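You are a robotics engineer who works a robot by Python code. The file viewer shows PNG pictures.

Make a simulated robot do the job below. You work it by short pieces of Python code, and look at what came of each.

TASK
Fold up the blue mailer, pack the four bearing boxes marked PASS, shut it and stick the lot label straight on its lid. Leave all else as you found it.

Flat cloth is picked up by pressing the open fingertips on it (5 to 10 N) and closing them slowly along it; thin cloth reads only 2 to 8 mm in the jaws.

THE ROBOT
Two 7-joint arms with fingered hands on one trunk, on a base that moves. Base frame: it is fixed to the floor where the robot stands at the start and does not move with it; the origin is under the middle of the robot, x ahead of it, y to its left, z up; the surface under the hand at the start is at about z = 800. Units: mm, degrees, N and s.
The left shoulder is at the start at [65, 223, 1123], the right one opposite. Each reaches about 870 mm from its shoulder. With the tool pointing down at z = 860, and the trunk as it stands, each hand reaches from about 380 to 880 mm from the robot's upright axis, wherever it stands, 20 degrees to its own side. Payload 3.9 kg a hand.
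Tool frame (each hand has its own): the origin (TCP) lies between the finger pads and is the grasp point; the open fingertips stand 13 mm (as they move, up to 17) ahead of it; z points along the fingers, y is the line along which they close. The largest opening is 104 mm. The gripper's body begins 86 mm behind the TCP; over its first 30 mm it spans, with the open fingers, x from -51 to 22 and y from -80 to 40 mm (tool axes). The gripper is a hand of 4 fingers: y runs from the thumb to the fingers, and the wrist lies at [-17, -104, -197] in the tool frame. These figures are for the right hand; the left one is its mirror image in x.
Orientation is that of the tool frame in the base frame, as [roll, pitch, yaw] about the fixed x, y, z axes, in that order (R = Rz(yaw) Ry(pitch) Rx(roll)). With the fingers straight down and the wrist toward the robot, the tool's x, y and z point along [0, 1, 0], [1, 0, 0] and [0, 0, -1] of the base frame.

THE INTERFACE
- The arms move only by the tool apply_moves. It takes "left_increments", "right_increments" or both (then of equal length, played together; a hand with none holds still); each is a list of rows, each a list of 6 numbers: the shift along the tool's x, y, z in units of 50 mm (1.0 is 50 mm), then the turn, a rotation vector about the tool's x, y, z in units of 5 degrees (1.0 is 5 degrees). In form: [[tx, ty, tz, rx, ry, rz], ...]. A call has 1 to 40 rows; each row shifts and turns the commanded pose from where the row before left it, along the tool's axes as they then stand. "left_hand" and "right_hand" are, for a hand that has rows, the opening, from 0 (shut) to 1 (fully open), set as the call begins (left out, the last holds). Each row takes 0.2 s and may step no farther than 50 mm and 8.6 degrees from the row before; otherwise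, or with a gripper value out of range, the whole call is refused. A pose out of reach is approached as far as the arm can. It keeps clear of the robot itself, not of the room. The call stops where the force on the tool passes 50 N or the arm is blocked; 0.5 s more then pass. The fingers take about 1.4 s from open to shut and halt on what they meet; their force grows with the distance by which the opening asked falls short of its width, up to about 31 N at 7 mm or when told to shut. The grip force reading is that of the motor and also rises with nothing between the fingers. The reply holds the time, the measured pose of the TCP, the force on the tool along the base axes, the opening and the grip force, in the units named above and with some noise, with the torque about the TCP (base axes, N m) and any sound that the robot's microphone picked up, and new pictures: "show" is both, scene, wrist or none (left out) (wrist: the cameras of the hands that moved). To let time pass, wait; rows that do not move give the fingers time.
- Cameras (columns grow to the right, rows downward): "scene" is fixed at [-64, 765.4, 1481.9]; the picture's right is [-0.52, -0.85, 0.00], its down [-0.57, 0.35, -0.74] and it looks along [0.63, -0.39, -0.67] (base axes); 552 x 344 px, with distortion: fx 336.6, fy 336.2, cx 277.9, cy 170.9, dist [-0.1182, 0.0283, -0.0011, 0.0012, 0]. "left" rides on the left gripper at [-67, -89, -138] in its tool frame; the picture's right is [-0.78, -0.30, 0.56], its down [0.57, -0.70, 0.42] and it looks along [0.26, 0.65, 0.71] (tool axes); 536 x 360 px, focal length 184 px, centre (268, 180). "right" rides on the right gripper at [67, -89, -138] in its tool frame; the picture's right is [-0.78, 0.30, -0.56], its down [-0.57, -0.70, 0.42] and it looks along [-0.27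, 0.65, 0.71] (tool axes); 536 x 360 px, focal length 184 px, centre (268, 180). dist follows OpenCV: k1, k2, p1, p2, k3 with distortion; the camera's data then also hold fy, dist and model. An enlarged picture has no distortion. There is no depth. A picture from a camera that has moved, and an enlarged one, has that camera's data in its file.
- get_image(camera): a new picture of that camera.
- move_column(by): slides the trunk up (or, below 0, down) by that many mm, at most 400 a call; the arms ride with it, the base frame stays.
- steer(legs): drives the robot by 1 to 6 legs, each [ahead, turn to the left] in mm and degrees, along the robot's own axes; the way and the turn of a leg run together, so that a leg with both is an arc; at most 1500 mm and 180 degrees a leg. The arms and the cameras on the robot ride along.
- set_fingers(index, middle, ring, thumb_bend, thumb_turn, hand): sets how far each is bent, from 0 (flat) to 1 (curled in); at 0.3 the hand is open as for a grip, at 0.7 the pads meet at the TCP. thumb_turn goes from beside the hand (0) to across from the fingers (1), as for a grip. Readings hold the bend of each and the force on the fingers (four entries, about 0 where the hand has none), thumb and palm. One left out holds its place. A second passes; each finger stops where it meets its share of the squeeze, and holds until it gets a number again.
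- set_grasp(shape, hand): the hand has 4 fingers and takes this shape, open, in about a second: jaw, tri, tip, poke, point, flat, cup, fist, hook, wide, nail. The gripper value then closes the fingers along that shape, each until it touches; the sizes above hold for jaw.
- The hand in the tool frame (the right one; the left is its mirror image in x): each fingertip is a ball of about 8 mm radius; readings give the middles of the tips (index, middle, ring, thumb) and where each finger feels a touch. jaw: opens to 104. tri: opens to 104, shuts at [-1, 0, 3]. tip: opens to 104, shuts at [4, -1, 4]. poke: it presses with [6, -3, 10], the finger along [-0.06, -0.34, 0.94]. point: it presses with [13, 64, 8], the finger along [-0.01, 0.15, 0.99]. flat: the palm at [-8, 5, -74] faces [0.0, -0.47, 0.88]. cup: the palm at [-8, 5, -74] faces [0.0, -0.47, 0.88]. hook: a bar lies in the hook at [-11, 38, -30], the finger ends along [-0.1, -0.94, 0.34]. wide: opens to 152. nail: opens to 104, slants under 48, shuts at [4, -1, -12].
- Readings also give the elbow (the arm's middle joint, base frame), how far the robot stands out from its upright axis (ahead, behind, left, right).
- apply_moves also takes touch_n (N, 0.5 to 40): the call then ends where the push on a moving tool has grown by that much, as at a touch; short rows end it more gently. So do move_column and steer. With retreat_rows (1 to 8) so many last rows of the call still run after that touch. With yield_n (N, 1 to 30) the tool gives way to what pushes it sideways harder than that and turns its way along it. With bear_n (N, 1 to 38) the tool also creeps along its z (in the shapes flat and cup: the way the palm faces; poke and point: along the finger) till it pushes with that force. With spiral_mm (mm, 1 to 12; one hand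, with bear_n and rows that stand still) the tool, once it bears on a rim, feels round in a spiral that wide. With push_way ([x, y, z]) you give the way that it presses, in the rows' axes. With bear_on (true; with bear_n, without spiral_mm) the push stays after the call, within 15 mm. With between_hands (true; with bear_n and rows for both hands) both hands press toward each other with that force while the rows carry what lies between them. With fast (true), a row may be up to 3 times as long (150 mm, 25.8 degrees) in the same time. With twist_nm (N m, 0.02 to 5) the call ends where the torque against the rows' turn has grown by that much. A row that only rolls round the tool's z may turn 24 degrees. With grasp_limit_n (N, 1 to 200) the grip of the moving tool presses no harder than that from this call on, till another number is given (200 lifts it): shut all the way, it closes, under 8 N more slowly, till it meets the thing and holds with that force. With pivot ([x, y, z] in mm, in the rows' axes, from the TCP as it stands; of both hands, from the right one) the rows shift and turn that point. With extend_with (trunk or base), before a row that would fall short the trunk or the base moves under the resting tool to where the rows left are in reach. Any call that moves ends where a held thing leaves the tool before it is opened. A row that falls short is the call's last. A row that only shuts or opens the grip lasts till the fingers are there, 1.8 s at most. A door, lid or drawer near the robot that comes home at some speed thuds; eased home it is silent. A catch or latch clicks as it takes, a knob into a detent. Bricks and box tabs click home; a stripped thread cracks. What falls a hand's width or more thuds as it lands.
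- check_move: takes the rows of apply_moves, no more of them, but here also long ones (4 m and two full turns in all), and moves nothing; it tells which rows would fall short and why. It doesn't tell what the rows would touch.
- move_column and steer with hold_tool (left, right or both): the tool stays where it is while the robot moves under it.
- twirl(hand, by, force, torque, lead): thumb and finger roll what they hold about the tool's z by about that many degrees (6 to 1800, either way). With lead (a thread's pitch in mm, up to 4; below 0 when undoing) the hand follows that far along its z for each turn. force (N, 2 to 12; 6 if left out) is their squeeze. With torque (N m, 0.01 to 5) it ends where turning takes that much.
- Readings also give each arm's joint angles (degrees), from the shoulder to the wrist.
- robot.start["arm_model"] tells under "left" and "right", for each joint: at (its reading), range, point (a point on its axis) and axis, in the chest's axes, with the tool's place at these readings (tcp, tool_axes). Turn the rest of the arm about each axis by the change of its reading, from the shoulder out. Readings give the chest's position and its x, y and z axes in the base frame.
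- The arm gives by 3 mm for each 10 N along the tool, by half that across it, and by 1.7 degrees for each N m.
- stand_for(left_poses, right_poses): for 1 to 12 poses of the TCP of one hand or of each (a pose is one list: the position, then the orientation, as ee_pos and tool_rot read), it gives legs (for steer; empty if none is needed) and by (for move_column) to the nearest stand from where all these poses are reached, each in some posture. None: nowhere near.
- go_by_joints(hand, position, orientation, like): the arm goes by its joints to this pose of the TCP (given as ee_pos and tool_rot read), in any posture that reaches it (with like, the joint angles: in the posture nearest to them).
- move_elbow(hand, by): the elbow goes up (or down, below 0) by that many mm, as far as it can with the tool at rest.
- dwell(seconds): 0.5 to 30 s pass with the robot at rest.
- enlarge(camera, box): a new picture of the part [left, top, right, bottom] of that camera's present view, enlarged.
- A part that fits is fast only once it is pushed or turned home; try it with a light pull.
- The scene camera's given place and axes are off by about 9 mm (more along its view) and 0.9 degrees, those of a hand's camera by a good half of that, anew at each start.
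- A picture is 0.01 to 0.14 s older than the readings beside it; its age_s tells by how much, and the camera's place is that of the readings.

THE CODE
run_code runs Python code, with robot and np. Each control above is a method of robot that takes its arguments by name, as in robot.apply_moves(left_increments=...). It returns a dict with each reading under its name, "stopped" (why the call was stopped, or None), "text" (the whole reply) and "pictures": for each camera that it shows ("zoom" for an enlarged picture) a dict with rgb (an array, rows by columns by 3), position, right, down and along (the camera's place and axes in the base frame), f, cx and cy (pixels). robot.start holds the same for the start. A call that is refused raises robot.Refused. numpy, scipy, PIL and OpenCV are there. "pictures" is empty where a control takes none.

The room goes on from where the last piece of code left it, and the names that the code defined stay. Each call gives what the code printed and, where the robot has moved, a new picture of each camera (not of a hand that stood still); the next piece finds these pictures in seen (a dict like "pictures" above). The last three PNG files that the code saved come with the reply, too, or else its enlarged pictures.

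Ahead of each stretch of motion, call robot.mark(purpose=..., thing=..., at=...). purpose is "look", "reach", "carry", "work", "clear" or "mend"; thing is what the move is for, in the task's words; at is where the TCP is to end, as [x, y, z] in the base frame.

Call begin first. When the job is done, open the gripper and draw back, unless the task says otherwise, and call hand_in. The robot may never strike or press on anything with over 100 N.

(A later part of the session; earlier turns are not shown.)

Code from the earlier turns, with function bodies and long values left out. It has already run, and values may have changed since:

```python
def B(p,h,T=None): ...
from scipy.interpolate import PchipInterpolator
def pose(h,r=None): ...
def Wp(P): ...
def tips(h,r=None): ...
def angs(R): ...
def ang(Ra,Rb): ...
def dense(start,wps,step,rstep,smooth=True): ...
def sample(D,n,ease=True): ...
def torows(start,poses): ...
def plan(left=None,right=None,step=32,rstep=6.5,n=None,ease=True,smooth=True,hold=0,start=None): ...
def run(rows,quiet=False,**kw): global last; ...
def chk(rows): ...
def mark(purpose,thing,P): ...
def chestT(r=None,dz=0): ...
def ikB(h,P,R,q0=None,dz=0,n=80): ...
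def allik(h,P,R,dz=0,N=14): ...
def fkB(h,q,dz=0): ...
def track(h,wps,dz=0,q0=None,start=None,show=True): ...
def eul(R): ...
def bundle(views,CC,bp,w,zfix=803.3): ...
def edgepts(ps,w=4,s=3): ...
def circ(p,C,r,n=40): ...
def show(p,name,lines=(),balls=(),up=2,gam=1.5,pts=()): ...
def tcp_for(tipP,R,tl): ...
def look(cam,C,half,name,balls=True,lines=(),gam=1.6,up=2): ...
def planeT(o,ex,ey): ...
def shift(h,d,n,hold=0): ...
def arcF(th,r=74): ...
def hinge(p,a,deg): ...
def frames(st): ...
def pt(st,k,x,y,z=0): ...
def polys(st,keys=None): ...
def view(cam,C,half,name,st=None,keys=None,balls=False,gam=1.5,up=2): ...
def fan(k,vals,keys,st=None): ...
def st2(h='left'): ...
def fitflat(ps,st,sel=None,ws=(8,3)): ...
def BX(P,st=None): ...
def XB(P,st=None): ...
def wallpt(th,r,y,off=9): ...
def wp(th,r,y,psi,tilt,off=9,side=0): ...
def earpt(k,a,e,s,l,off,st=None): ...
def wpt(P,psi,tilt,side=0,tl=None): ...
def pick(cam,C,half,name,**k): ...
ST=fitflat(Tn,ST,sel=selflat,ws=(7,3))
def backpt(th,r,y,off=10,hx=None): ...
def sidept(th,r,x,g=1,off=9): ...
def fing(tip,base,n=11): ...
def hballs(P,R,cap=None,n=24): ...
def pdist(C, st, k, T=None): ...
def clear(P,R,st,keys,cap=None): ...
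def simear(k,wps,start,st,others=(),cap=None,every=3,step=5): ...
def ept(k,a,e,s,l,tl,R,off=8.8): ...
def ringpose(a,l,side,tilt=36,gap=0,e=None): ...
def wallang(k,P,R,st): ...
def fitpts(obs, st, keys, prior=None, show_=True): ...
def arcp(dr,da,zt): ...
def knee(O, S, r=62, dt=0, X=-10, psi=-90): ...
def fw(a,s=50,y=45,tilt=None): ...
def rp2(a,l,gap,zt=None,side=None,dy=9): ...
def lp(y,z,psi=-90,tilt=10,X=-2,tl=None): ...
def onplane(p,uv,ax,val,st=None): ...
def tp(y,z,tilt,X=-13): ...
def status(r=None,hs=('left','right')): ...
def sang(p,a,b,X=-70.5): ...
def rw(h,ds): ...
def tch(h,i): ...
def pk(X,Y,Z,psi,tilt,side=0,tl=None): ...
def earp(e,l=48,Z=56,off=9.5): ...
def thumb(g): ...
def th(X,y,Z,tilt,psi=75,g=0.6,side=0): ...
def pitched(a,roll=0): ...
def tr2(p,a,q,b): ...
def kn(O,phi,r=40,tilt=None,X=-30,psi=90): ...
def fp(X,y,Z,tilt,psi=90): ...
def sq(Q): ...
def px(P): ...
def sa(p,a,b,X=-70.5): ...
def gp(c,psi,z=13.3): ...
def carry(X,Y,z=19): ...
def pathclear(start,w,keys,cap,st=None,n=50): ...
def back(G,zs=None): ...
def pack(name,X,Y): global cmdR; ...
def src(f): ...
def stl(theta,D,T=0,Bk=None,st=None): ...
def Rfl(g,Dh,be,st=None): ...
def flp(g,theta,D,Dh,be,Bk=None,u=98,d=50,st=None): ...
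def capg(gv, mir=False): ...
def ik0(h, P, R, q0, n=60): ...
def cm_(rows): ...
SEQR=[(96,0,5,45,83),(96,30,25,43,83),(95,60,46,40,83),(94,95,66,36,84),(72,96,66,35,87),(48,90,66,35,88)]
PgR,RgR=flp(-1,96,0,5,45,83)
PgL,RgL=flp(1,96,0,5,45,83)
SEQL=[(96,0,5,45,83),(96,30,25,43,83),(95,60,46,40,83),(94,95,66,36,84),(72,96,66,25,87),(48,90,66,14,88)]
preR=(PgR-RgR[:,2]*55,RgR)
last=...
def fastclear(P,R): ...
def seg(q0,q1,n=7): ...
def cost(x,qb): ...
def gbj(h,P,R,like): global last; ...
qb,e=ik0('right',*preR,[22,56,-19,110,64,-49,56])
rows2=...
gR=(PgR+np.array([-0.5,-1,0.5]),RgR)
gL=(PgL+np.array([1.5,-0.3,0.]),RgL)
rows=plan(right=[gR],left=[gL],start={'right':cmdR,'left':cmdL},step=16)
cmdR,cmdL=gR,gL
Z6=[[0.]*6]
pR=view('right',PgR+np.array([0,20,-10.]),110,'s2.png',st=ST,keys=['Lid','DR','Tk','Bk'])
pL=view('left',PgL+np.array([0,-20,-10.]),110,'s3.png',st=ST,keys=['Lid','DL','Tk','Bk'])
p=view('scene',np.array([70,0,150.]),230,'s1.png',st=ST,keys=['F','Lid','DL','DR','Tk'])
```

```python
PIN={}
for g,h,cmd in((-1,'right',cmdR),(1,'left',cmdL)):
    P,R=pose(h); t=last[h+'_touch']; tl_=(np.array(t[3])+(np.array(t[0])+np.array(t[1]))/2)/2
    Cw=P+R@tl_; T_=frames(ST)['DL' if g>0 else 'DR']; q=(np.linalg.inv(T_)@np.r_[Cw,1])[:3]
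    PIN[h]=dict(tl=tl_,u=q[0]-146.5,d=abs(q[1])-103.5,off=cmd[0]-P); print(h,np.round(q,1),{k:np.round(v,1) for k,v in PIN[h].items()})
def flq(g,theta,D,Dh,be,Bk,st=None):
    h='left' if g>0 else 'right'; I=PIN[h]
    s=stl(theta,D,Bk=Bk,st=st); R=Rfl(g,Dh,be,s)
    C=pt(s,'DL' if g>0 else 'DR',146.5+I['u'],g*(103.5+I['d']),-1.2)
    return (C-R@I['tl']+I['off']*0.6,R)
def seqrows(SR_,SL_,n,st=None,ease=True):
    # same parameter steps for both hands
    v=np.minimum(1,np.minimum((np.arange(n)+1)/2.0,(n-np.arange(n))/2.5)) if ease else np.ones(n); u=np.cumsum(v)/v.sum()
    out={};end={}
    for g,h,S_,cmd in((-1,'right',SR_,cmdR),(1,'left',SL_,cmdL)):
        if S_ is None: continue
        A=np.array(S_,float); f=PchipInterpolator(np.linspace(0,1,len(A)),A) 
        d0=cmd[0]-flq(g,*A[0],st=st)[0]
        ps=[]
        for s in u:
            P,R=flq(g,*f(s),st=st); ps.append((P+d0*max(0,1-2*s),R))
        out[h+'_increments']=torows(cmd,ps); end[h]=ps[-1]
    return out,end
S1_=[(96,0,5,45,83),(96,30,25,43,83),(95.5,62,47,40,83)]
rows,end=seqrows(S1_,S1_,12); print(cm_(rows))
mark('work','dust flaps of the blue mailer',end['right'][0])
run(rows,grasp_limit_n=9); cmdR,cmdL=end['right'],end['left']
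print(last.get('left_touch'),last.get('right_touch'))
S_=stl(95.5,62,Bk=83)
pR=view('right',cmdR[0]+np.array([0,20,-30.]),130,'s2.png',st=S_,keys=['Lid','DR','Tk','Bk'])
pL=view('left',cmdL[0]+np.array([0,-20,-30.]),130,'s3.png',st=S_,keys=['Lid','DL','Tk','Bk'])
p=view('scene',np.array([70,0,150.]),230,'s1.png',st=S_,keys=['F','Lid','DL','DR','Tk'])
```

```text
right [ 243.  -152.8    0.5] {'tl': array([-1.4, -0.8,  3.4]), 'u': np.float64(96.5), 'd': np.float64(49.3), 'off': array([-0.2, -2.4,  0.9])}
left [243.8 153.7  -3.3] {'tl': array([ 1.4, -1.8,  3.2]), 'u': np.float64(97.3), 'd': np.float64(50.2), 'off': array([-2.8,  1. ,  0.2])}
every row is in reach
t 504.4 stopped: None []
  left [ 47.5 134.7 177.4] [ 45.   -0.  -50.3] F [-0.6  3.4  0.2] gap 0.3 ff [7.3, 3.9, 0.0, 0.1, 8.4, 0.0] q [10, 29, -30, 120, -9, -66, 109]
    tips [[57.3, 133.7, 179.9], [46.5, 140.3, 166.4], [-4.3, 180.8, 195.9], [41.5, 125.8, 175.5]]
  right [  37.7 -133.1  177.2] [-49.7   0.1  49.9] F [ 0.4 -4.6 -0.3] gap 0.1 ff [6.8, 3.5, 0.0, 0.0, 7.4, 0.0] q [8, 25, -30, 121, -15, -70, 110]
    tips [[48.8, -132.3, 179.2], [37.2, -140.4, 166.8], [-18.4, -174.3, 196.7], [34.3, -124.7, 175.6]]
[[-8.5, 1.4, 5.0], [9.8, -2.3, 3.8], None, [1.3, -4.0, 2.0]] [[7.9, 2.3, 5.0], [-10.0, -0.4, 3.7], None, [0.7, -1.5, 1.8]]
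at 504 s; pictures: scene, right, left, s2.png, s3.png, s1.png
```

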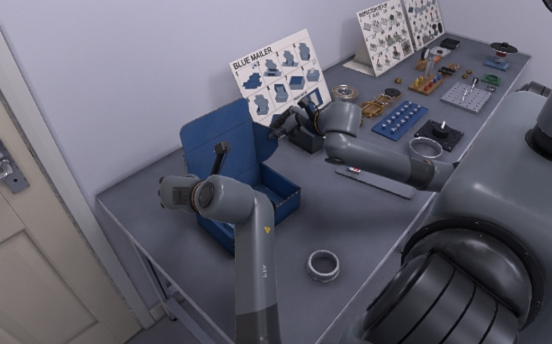

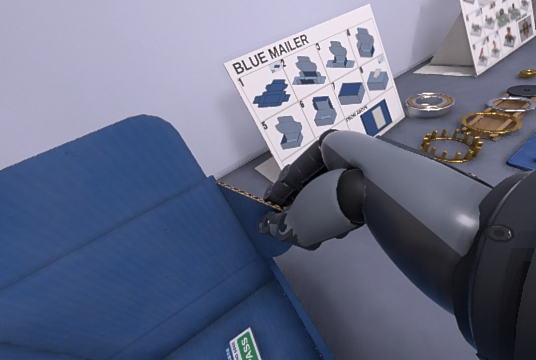

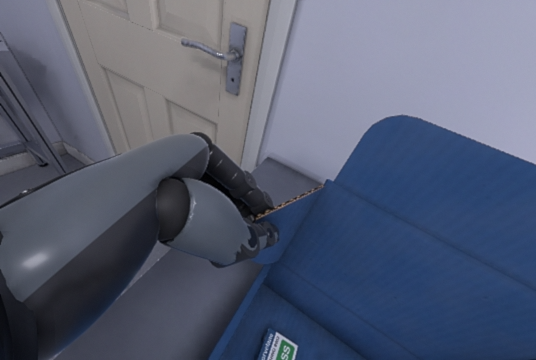

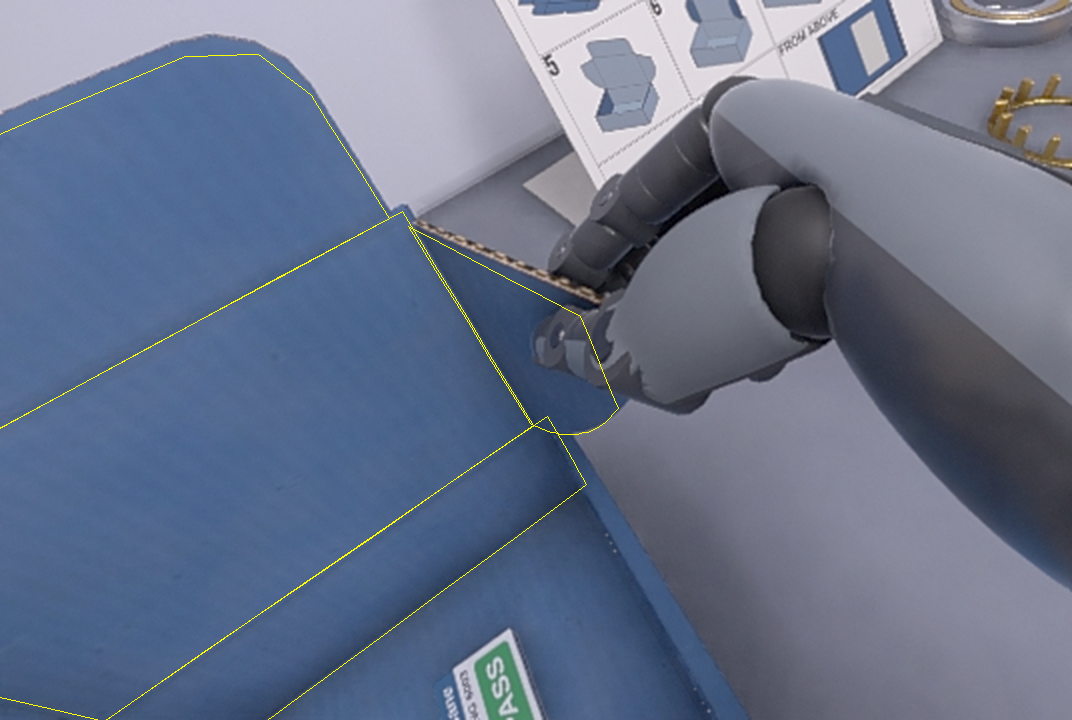

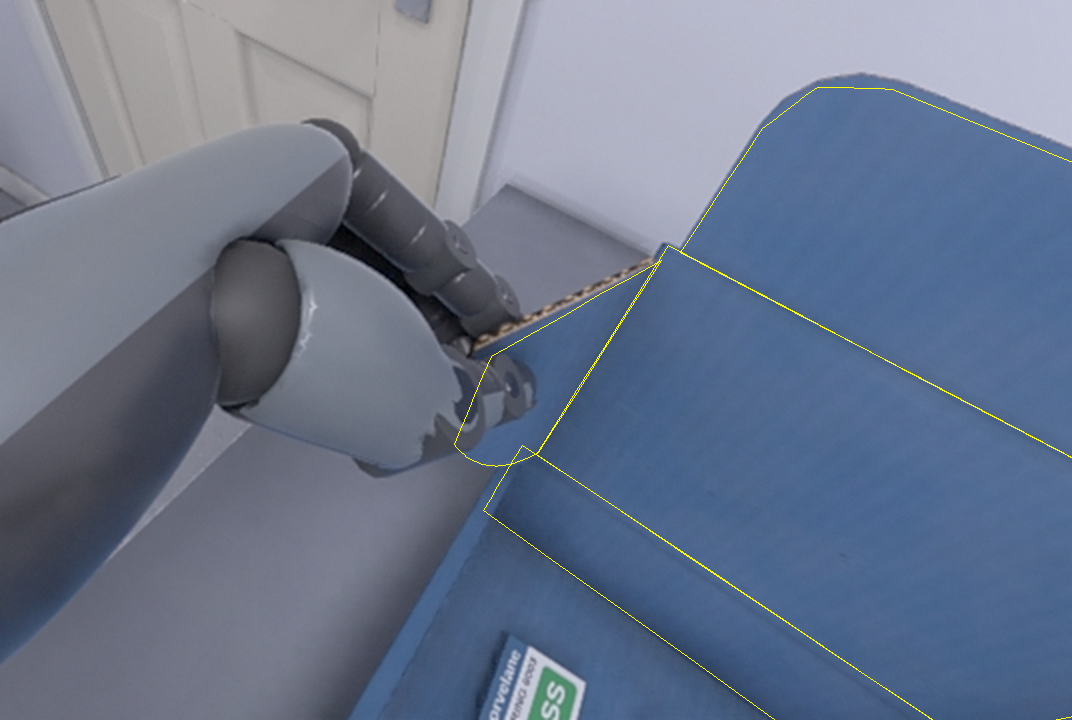

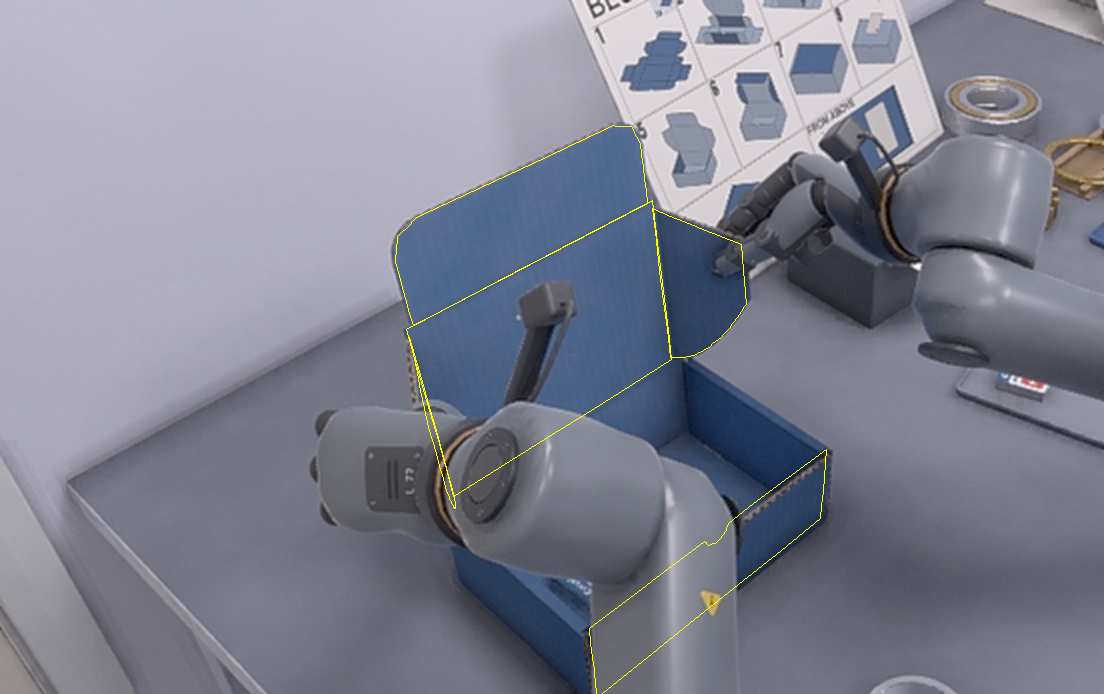

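```python
def pinch(h):
    P,R=pose(h); t=last[h+'_touch']; f=[np.array(a) for a in t[:2] if a]
    tp_=np.array(last[h+'_fingertips']); w=np.array(last[h+'_finger forces'][:2])+1e-3
    m=(tp_[3]+(tp_[0]*w[0]+tp_[1]*w[1])/w.sum())/2
    return P+R@m
def Dest():
    a,b=XB(pinch('left')),XB(pinch('right')); w=(a[1]-b[1])/2-103.5
    return np.round(a,1),np.round(b,1),round(float(np.degrees(np.arccos(np.clip(w/49.7,-1,1)))),1)
print(Dest())
S2_=[(95.5,62,47,40,83),(95,83,58,38,83.5),(94,103,67,36,84)]
rows,end=seqrows(S2_,S2_,9); c=cm_(rows); print(c)
if c.startswith('every'):
    mark('work','dust flaps of the blue mailer',end['right'][0])
    run(rows); cmdR,cmdL=end['right'],end['left']
    print(Dest(),last.get('left_touch'),last.get('right_touch'))
    S_=stl(94,Dest()[2],Bk=84)
    pR=view('right',cmdR[0]+np.array([0,20,-50.]),130,'s2.png',st=S_,keys=['Lid','DR','Tk','SR'])
    pL=view('left',cmdL[0]+np.array([0,-20,-50.]),130,'s3.png',st=S_,keys=['Lid','DL','Tk','SL'])
    p=view('scene',np.array([70,0,150.]),230,'s1.png',st=S_,keys=['F','Lid','DL','DR','Tk'])
```

```text
(array([ 46.5, 130.7, 175.4]), array([  49.1, -130.2,  175.3]), 57.2)
every row is in reach
t 507.0 stopped: None []
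  left [ 36.5 101.8 176.8] [ 65.8   0.  -54.2] F [ 1.2  7.6 -1.3] gap 0.3 ff [15.1, 4.4, 0.0, 0.0, 11.5, 0.1] q [15, 19, -42, 113, -32, -83, 131]
    tips [[48.5, 105.4, 179.5], [34.5, 106.9, 165.4], [-29.3, 126.9, 190.6], [35.1, 90.4, 175.7]]
  right [ 28.6 -98.6 176.6] [-70.2   0.1  54.1] F [-0.5 -8.2 -0.6] gap 0.1 ff [14.9, 3.6, 0.0, 0.1, 10.3, 0.0] q [11, 12, -39, 112, -40, -84, 128]
    tips [[40.4, -105.6, 180.1], [27.6, -105.0, 164.8], [-39.5, -117.9, 190.9], [29.5, -88.8, 176.4]]
(array([ 40.5,  97.6, 176. ]), array([ 41.9, -97.8, 176.8]), 96.7) [[-8.6, 3.6, 6.7], [6.2, 2.0, 12.3], None, [-0.1, -9.0, -5.5]] [[9.0, 6.1, 7.1], [-7.0, 1.8, 10.6], None, [-0.3, -5.4, -5.5]]
at 507 s; pictures: scene, right, left, s2.png, s3.png, s1.png
```

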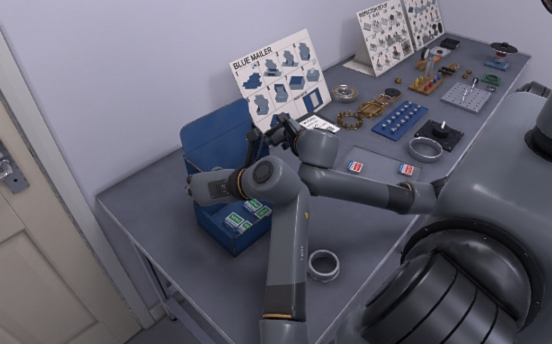

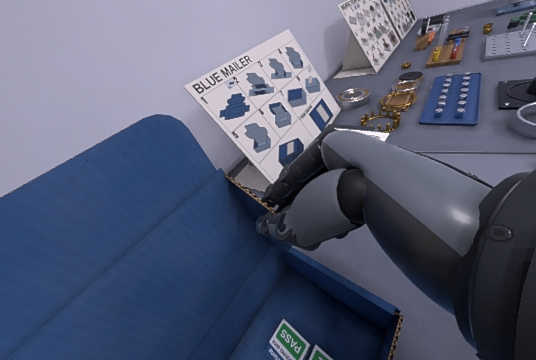

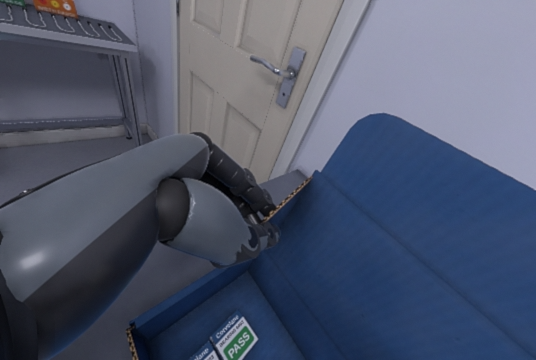

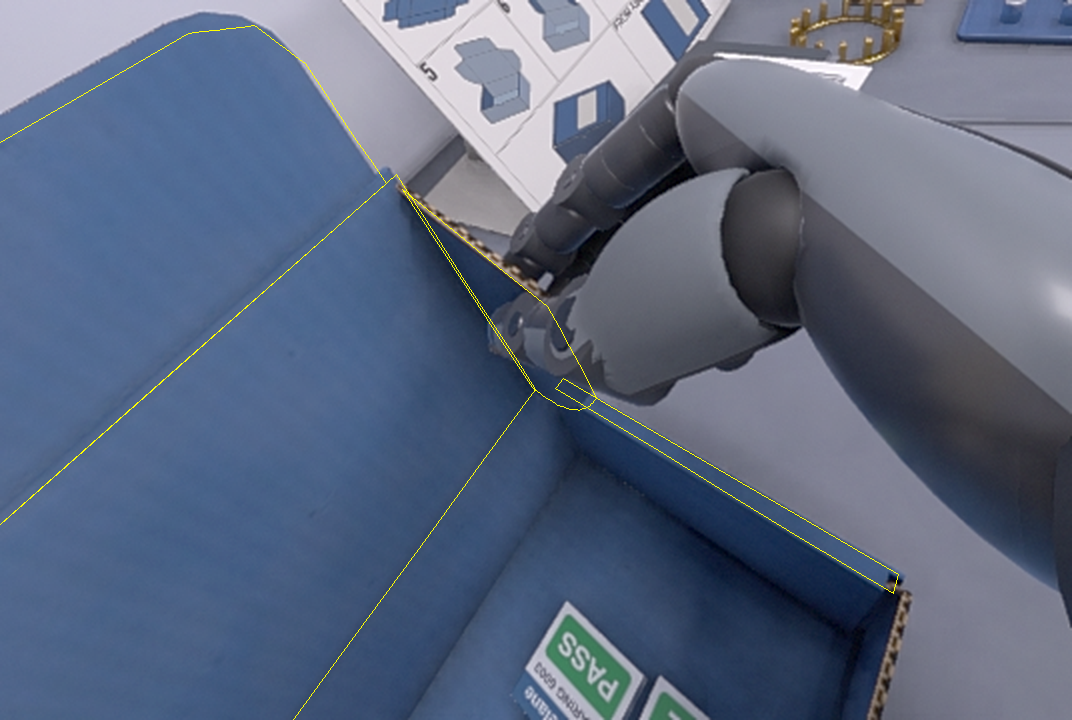

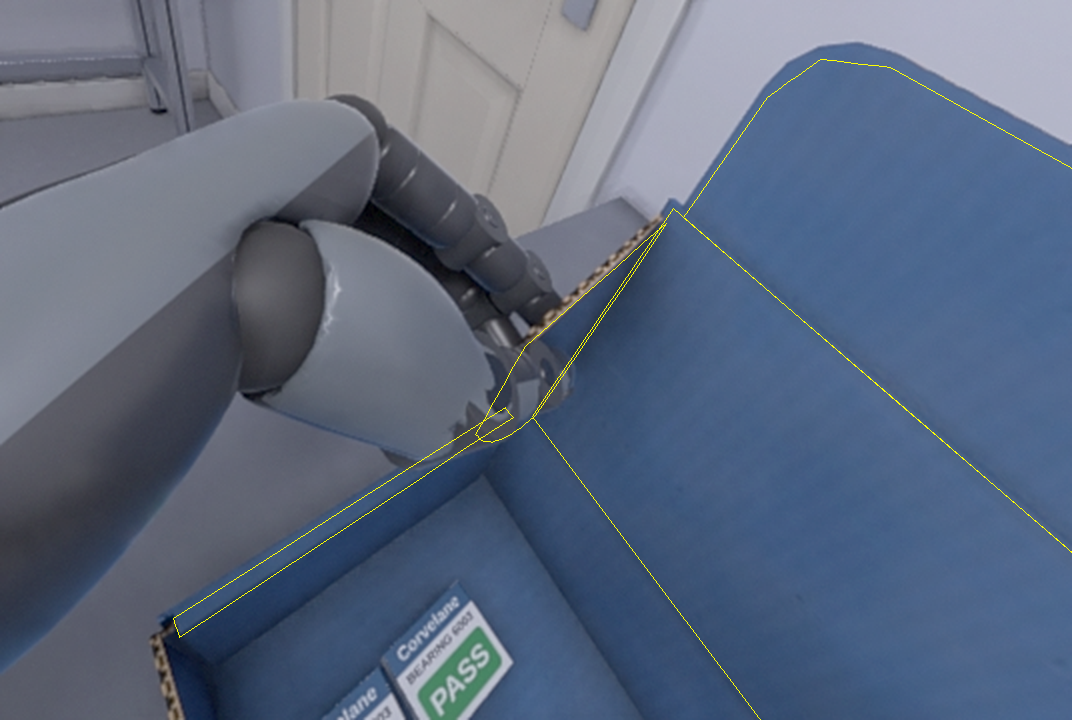

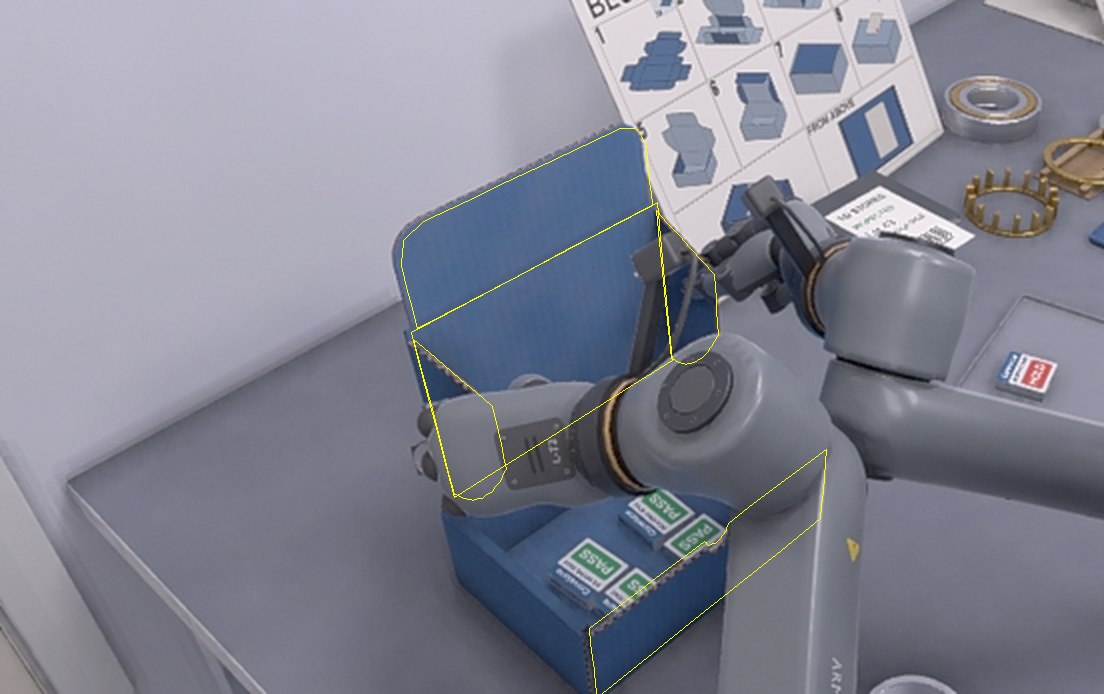

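```python
S3R=[(94,103,67,36,84),(82,103,67,34,85.5),(70,102,67,32,87)]
S3L=[(94,103,67,36,84),(82,103,67,30,85.5),(70,102,67,24,87)]
rows,end=seqrows(S3R,S3L,8); c=cm_(rows); print(c)
if c.startswith('every'):
    mark('work','lid of the blue mailer',end['right'][0])
    run(rows); cmdR,cmdL=end['right'],end['left']
    print(Dest(),last.get('left_touch'),last.get('right_touch'))
    S_=stl(71,Dest()[2],Bk=87)
    pR=view('right',cmdR[0]+np.array([0,20,-50.]),130,'s2.png',st=S_,keys=['Lid','DR','Tk','SR'])
    pL=view('left',cmdL[0]+np.array([0,-20,-50.]),130,'s3.png',st=S_,keys=['Lid','DL','Tk','SL'])
    p=view('scene',np.array([40,0,120.]),200,'s1.png',st=S_,keys=['F','Lid','DL','DR','Tk'])
```

```text
every row is in reach
t 509.1 stopped: None []
  left [ -5.4 103.  154.9] [ 65.4   0.6 -66.8] F [-0.7  7.9  4.5] gap 0.3 ff [14.9, 2.8, 0.1, 0.0, 10.7, 0.0] q [3, 24, -46, 115, -49, -71, 149]
    tips [[5.9, 107.0, 159.7], [-2.3, 108.9, 142.3], [-72.4, 128.5, 153.0], [-7.2, 92.0, 153.3]]
  right [-13.5 -98.8 153.5] [-70.    0.1  58.7] F [-0.  -6.2  5.1] gap 0.1 ff [13.7, 1.6, 0.1, 0.0, 10.1, 0.0] q [2, 16, -44, 116, -47, -79, 137]
    tips [[-2.0, -105.9, 157.7], [-13.6, -104.9, 141.4], [-82.5, -118.6, 162.1], [-13.9, -89.8, 152.1]]
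(array([ -1. ,  97.5, 155.1]), array([  -0.4, -100.1,  154. ]), 95.5) [[-8.4, 3.3, 7.5], [6.4, 2.3, 11.5], None, [2.0, -9.1, -7.0]] [[9.6, 5.9, 6.9], [-9.1, 1.3, 8.3], None, [-1.9, -3.7, -2.4]]
at 509 s; pictures: scene, right, left, s2.png, s3.png, s1.png
```

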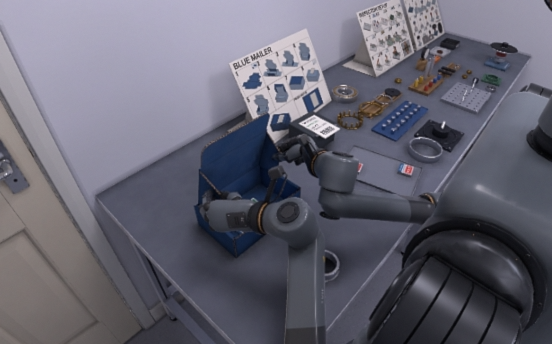

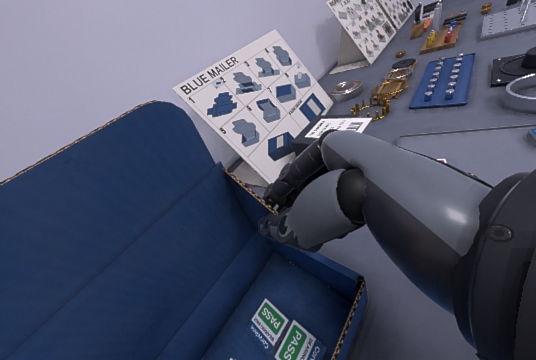

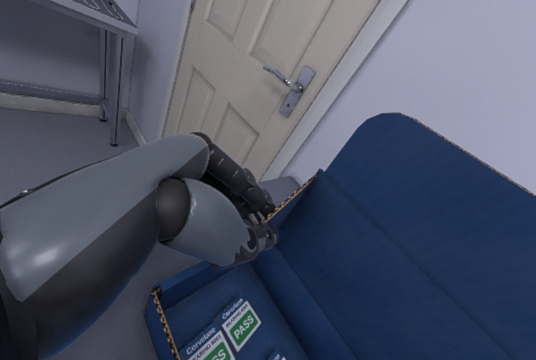

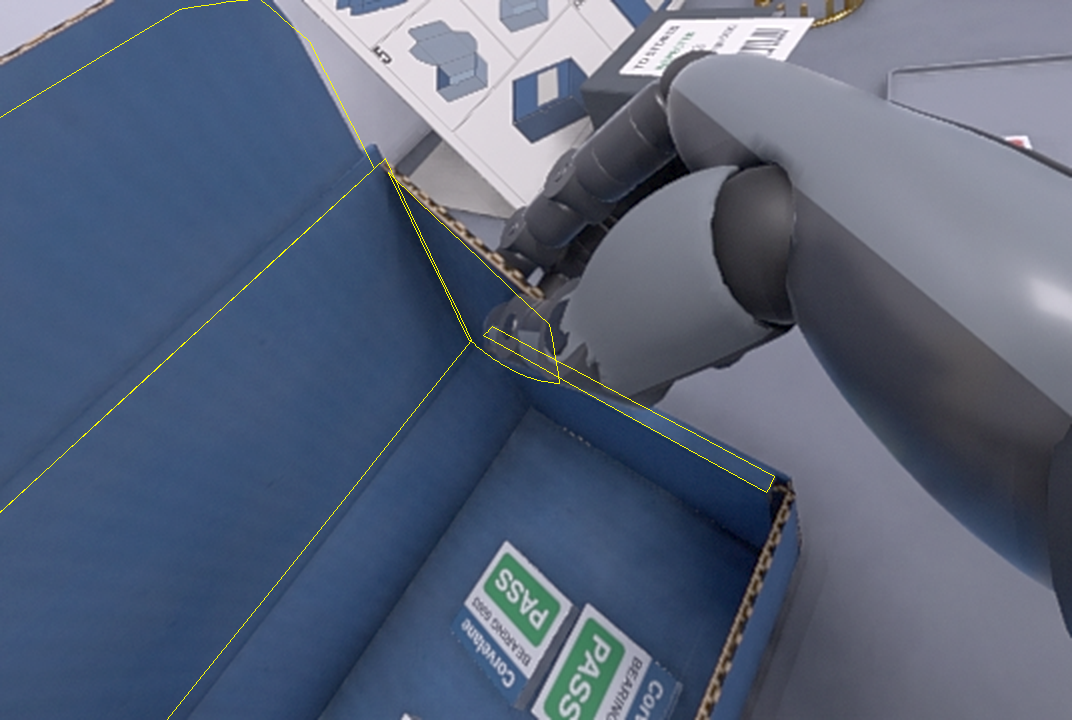

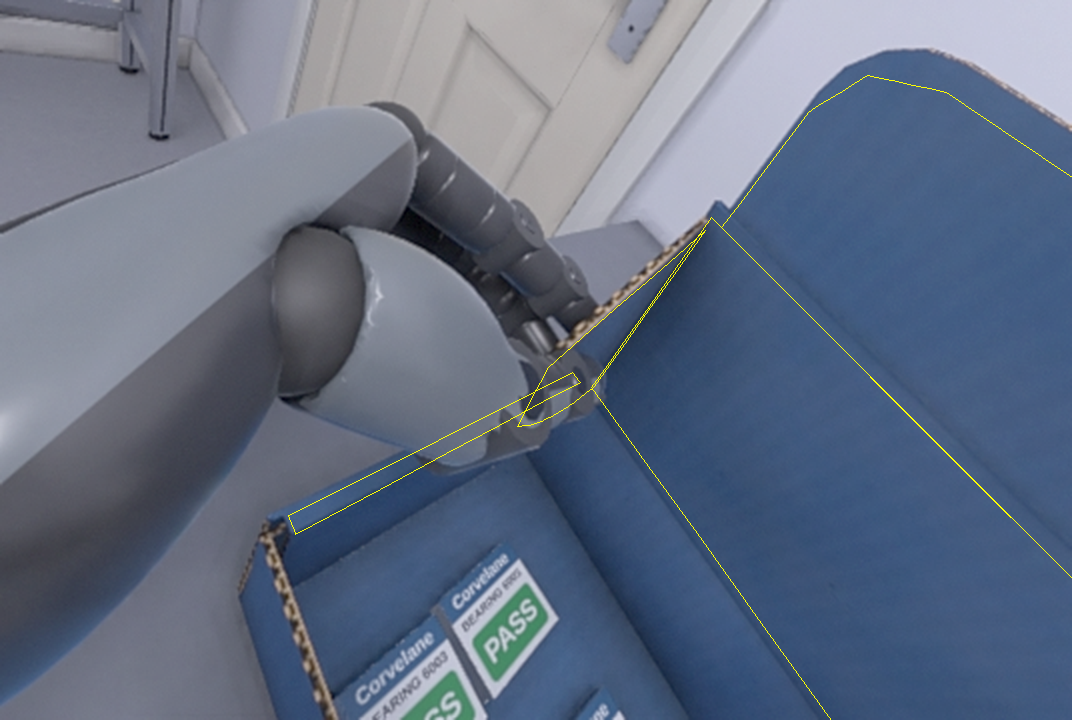

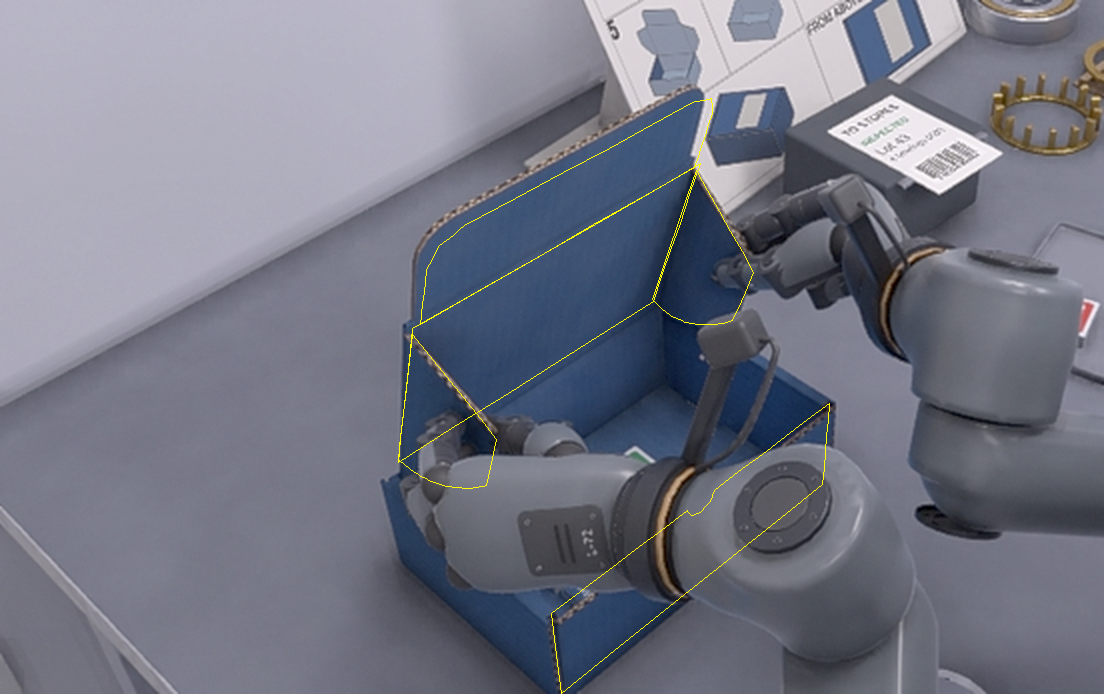

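```python
pa=look('scene',pt(S_,'DR',170,-130),70,'s1.png',balls=False,gam=2.0)
pb=look('scene',pt(S_,'DL',170,130),70,'s2.png',balls=False,gam=2.0)
pc=look('right',pt(S_,'DR',170,-125),60,'s3.png',balls=False,gam=2.2)
```

```text
at 509 s; pictures: s1.png, s2.png, s3.png
```

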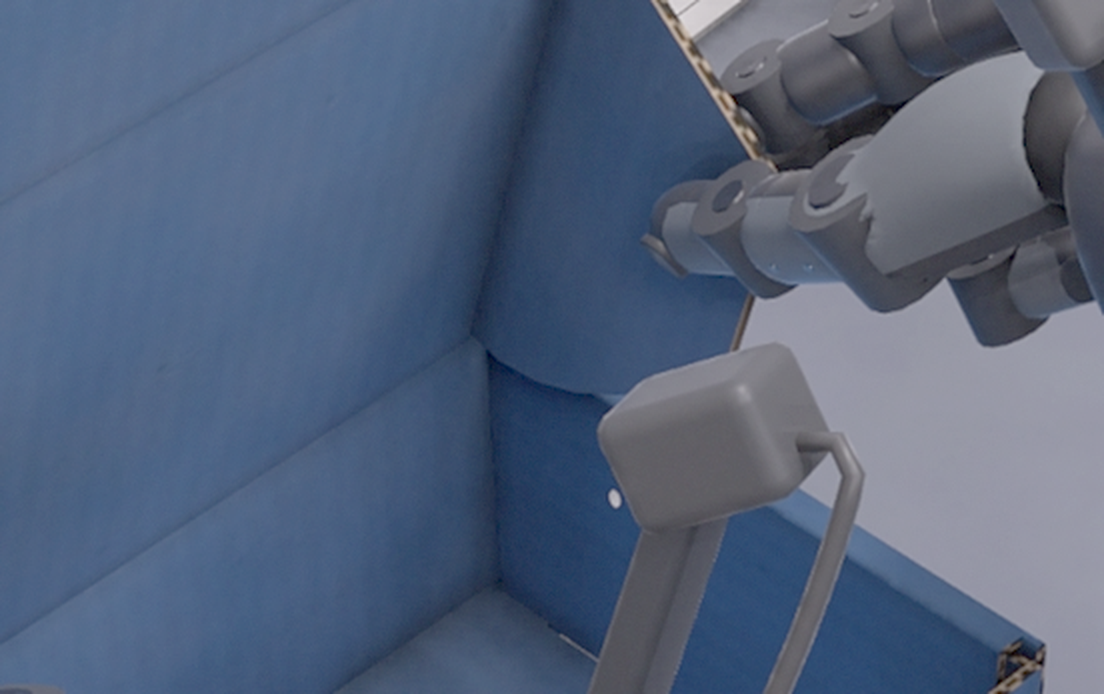

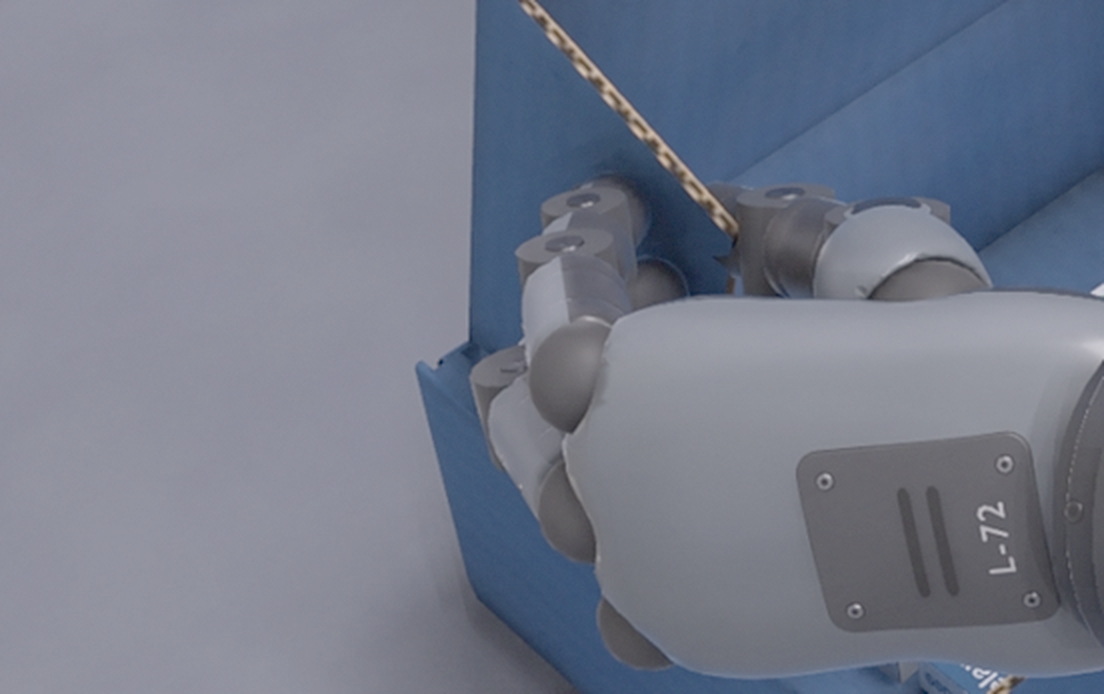

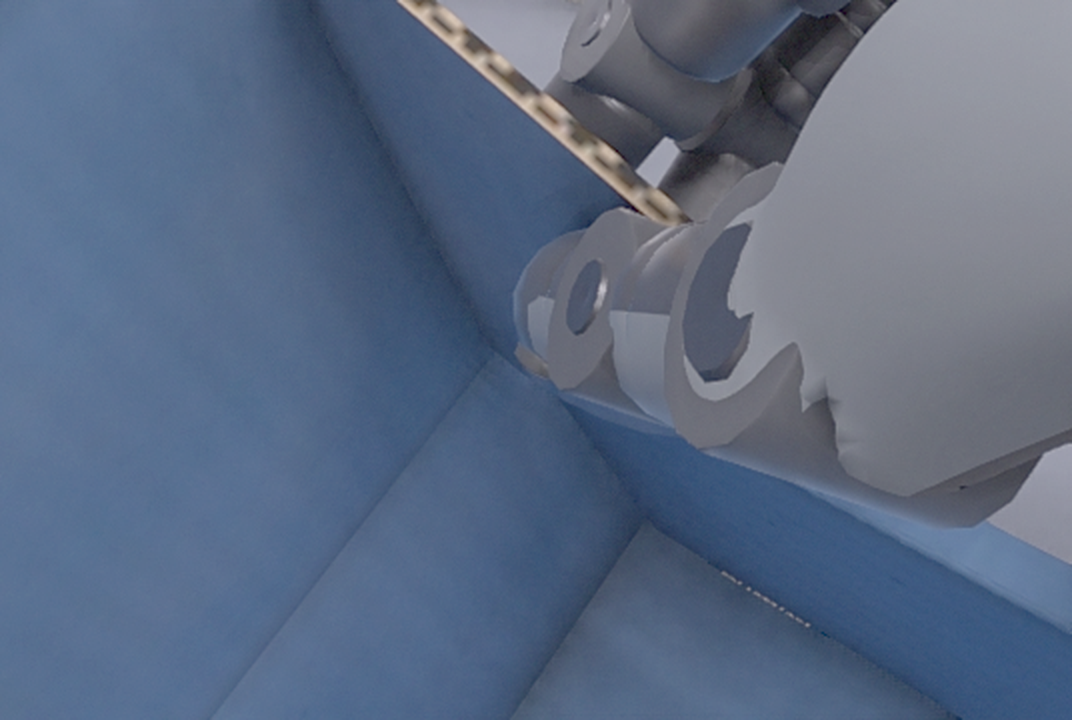

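```python
for h in PIN: PIN[h]['off']=PIN[h]['off']+np.array([-1.0,0,2.0])/0.6
S4R=[(70,102,67,32,87),(59,100,67,30,88),(47,95,67,28,89)]
S4L=[(70,102,67,24,87),(59,100,67,20,88),(47,95,67,16,89)]
rows,end=seqrows(S4R,S4L,8); c=cm_(rows); print(c)
for g,h in((-1,'right'),(1,'left')):
    print(h,np.round(end[h][0],1),clear(*end[h],stl(48,90,Bk=88),['Lid','Tk','F','SL' if g>0 else 'SR'],cap=capg(0.05,g>0)))
print([ (T,clear(*end['left'],stl(48,90,T=T,Bk=88),['Tk'],cap=capg(0.05,True))) for T in (40,50,60,70)])
track('left',[end['left']])
```

```text
every row is in reach
right [-38.8 -99.8 115.8] {'Lid': (31.5, 'i0', [245, -104]), 'Tk': (45.3, 'i12', [288, -99]), 'F': (31.7, 'r7', [-147, -112]), 'SR': (21.0, 'm0', [-28, -194])}
left [-33.4 106.7 114.6] {'Lid': (34.2, 'i0', [248, 104]), 'Tk': (49.3, 'i6', [288, 99]), 'F': (20.2, 'r5', [-147, 112]), 'SL': (19.4, 'r8', [-70, 190])}
[(40, {'Tk': (36.7, 't311', [355, 79])}), (50, {'Tk': (25.9, 't39', [355, 78])}), (60, {'Tk': (16.0, 't35', [355, 78])}), (70, {'Tk': (7.7, 't221', [355, 76])})]
left end q [-17, 10, -36, 108, -73, -46, 159] worst margin 13 err 0.1 elbow [-552.  261.  129.]
at 509 s; pictures: scene
```

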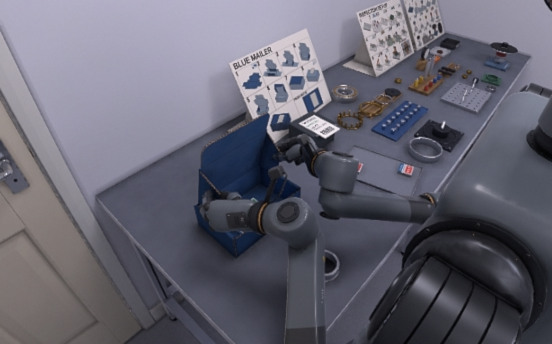

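```python
mark('work','lid of the blue mailer',end['right'][0])
run(rows); cmdR,cmdL=end['right'],end['left']
print(Dest(),last.get('left_touch'),last.get('right_touch'))
S_=stl(49,90,Bk=88)
pR=view('right',cmdR[0]+np.array([0,30,0.]),150,'s2.png',st=S_,keys=['Lid','DR','Tk','SR','F'],gam=1.9)
pL=view('left',cmdL[0]+np.array([0,-30,0.]),150,'s3.png',st=S_,keys=['Lid','DL','Tk','SL','F'],gam=1.9)
p=view('scene',np.array([0,0,110.]),190,'s1.png',st=S_,keys=['F','Lid','DL','DR','Tk'])
```

```text
t 511.2 stopped: None []
  left [-32.4 108.4 116.9] [ 65.    0.6 -74.8] F [-3.5  4.   2.9] gap 0.3 ff [10.6, 2.0, 0.0, 0.0, 9.4, 0.0] q [-5, 26, -46, 110, -64, -62, 168]
    tips [[-23.1, 112.1, 122.7], [-28.9, 112.7, 104.7], [-98.4, 133.9, 105.1], [-34.5, 97.2, 114.0]]
  right [ -39.5 -102.1  118. ] [-69.6   0.5  62.2] F [ 0.3 -4.4  3.2] gap 0.1 ff [9.6, 1.0, 0.1, 0.1, 7.1, 0.0] q [-4, 20, -47, 114, -54, -74, 148]
    tips [[-29.3, -106.7, 121.8], [-38.9, -108.0, 105.9], [-108.9, -122.1, 122.2], [-39.9, -93.1, 116.7]]
(array([-29.2, 101.4, 116.9]), array([ -26.7, -103.3,  118.5]), 91.3) [[-8.1, 2.1, 6.3], [8.4, -0.6, 8.1], None, [1.3, -10.7, -7.8]] [[7.9, 5.2, 5.6], [-9.7, -0.2, 5.5], None, [-1.4, -3.7, -0.4]]
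at 511 s; pictures: scene, right, left, s2.png, s3.png, s1.png
```

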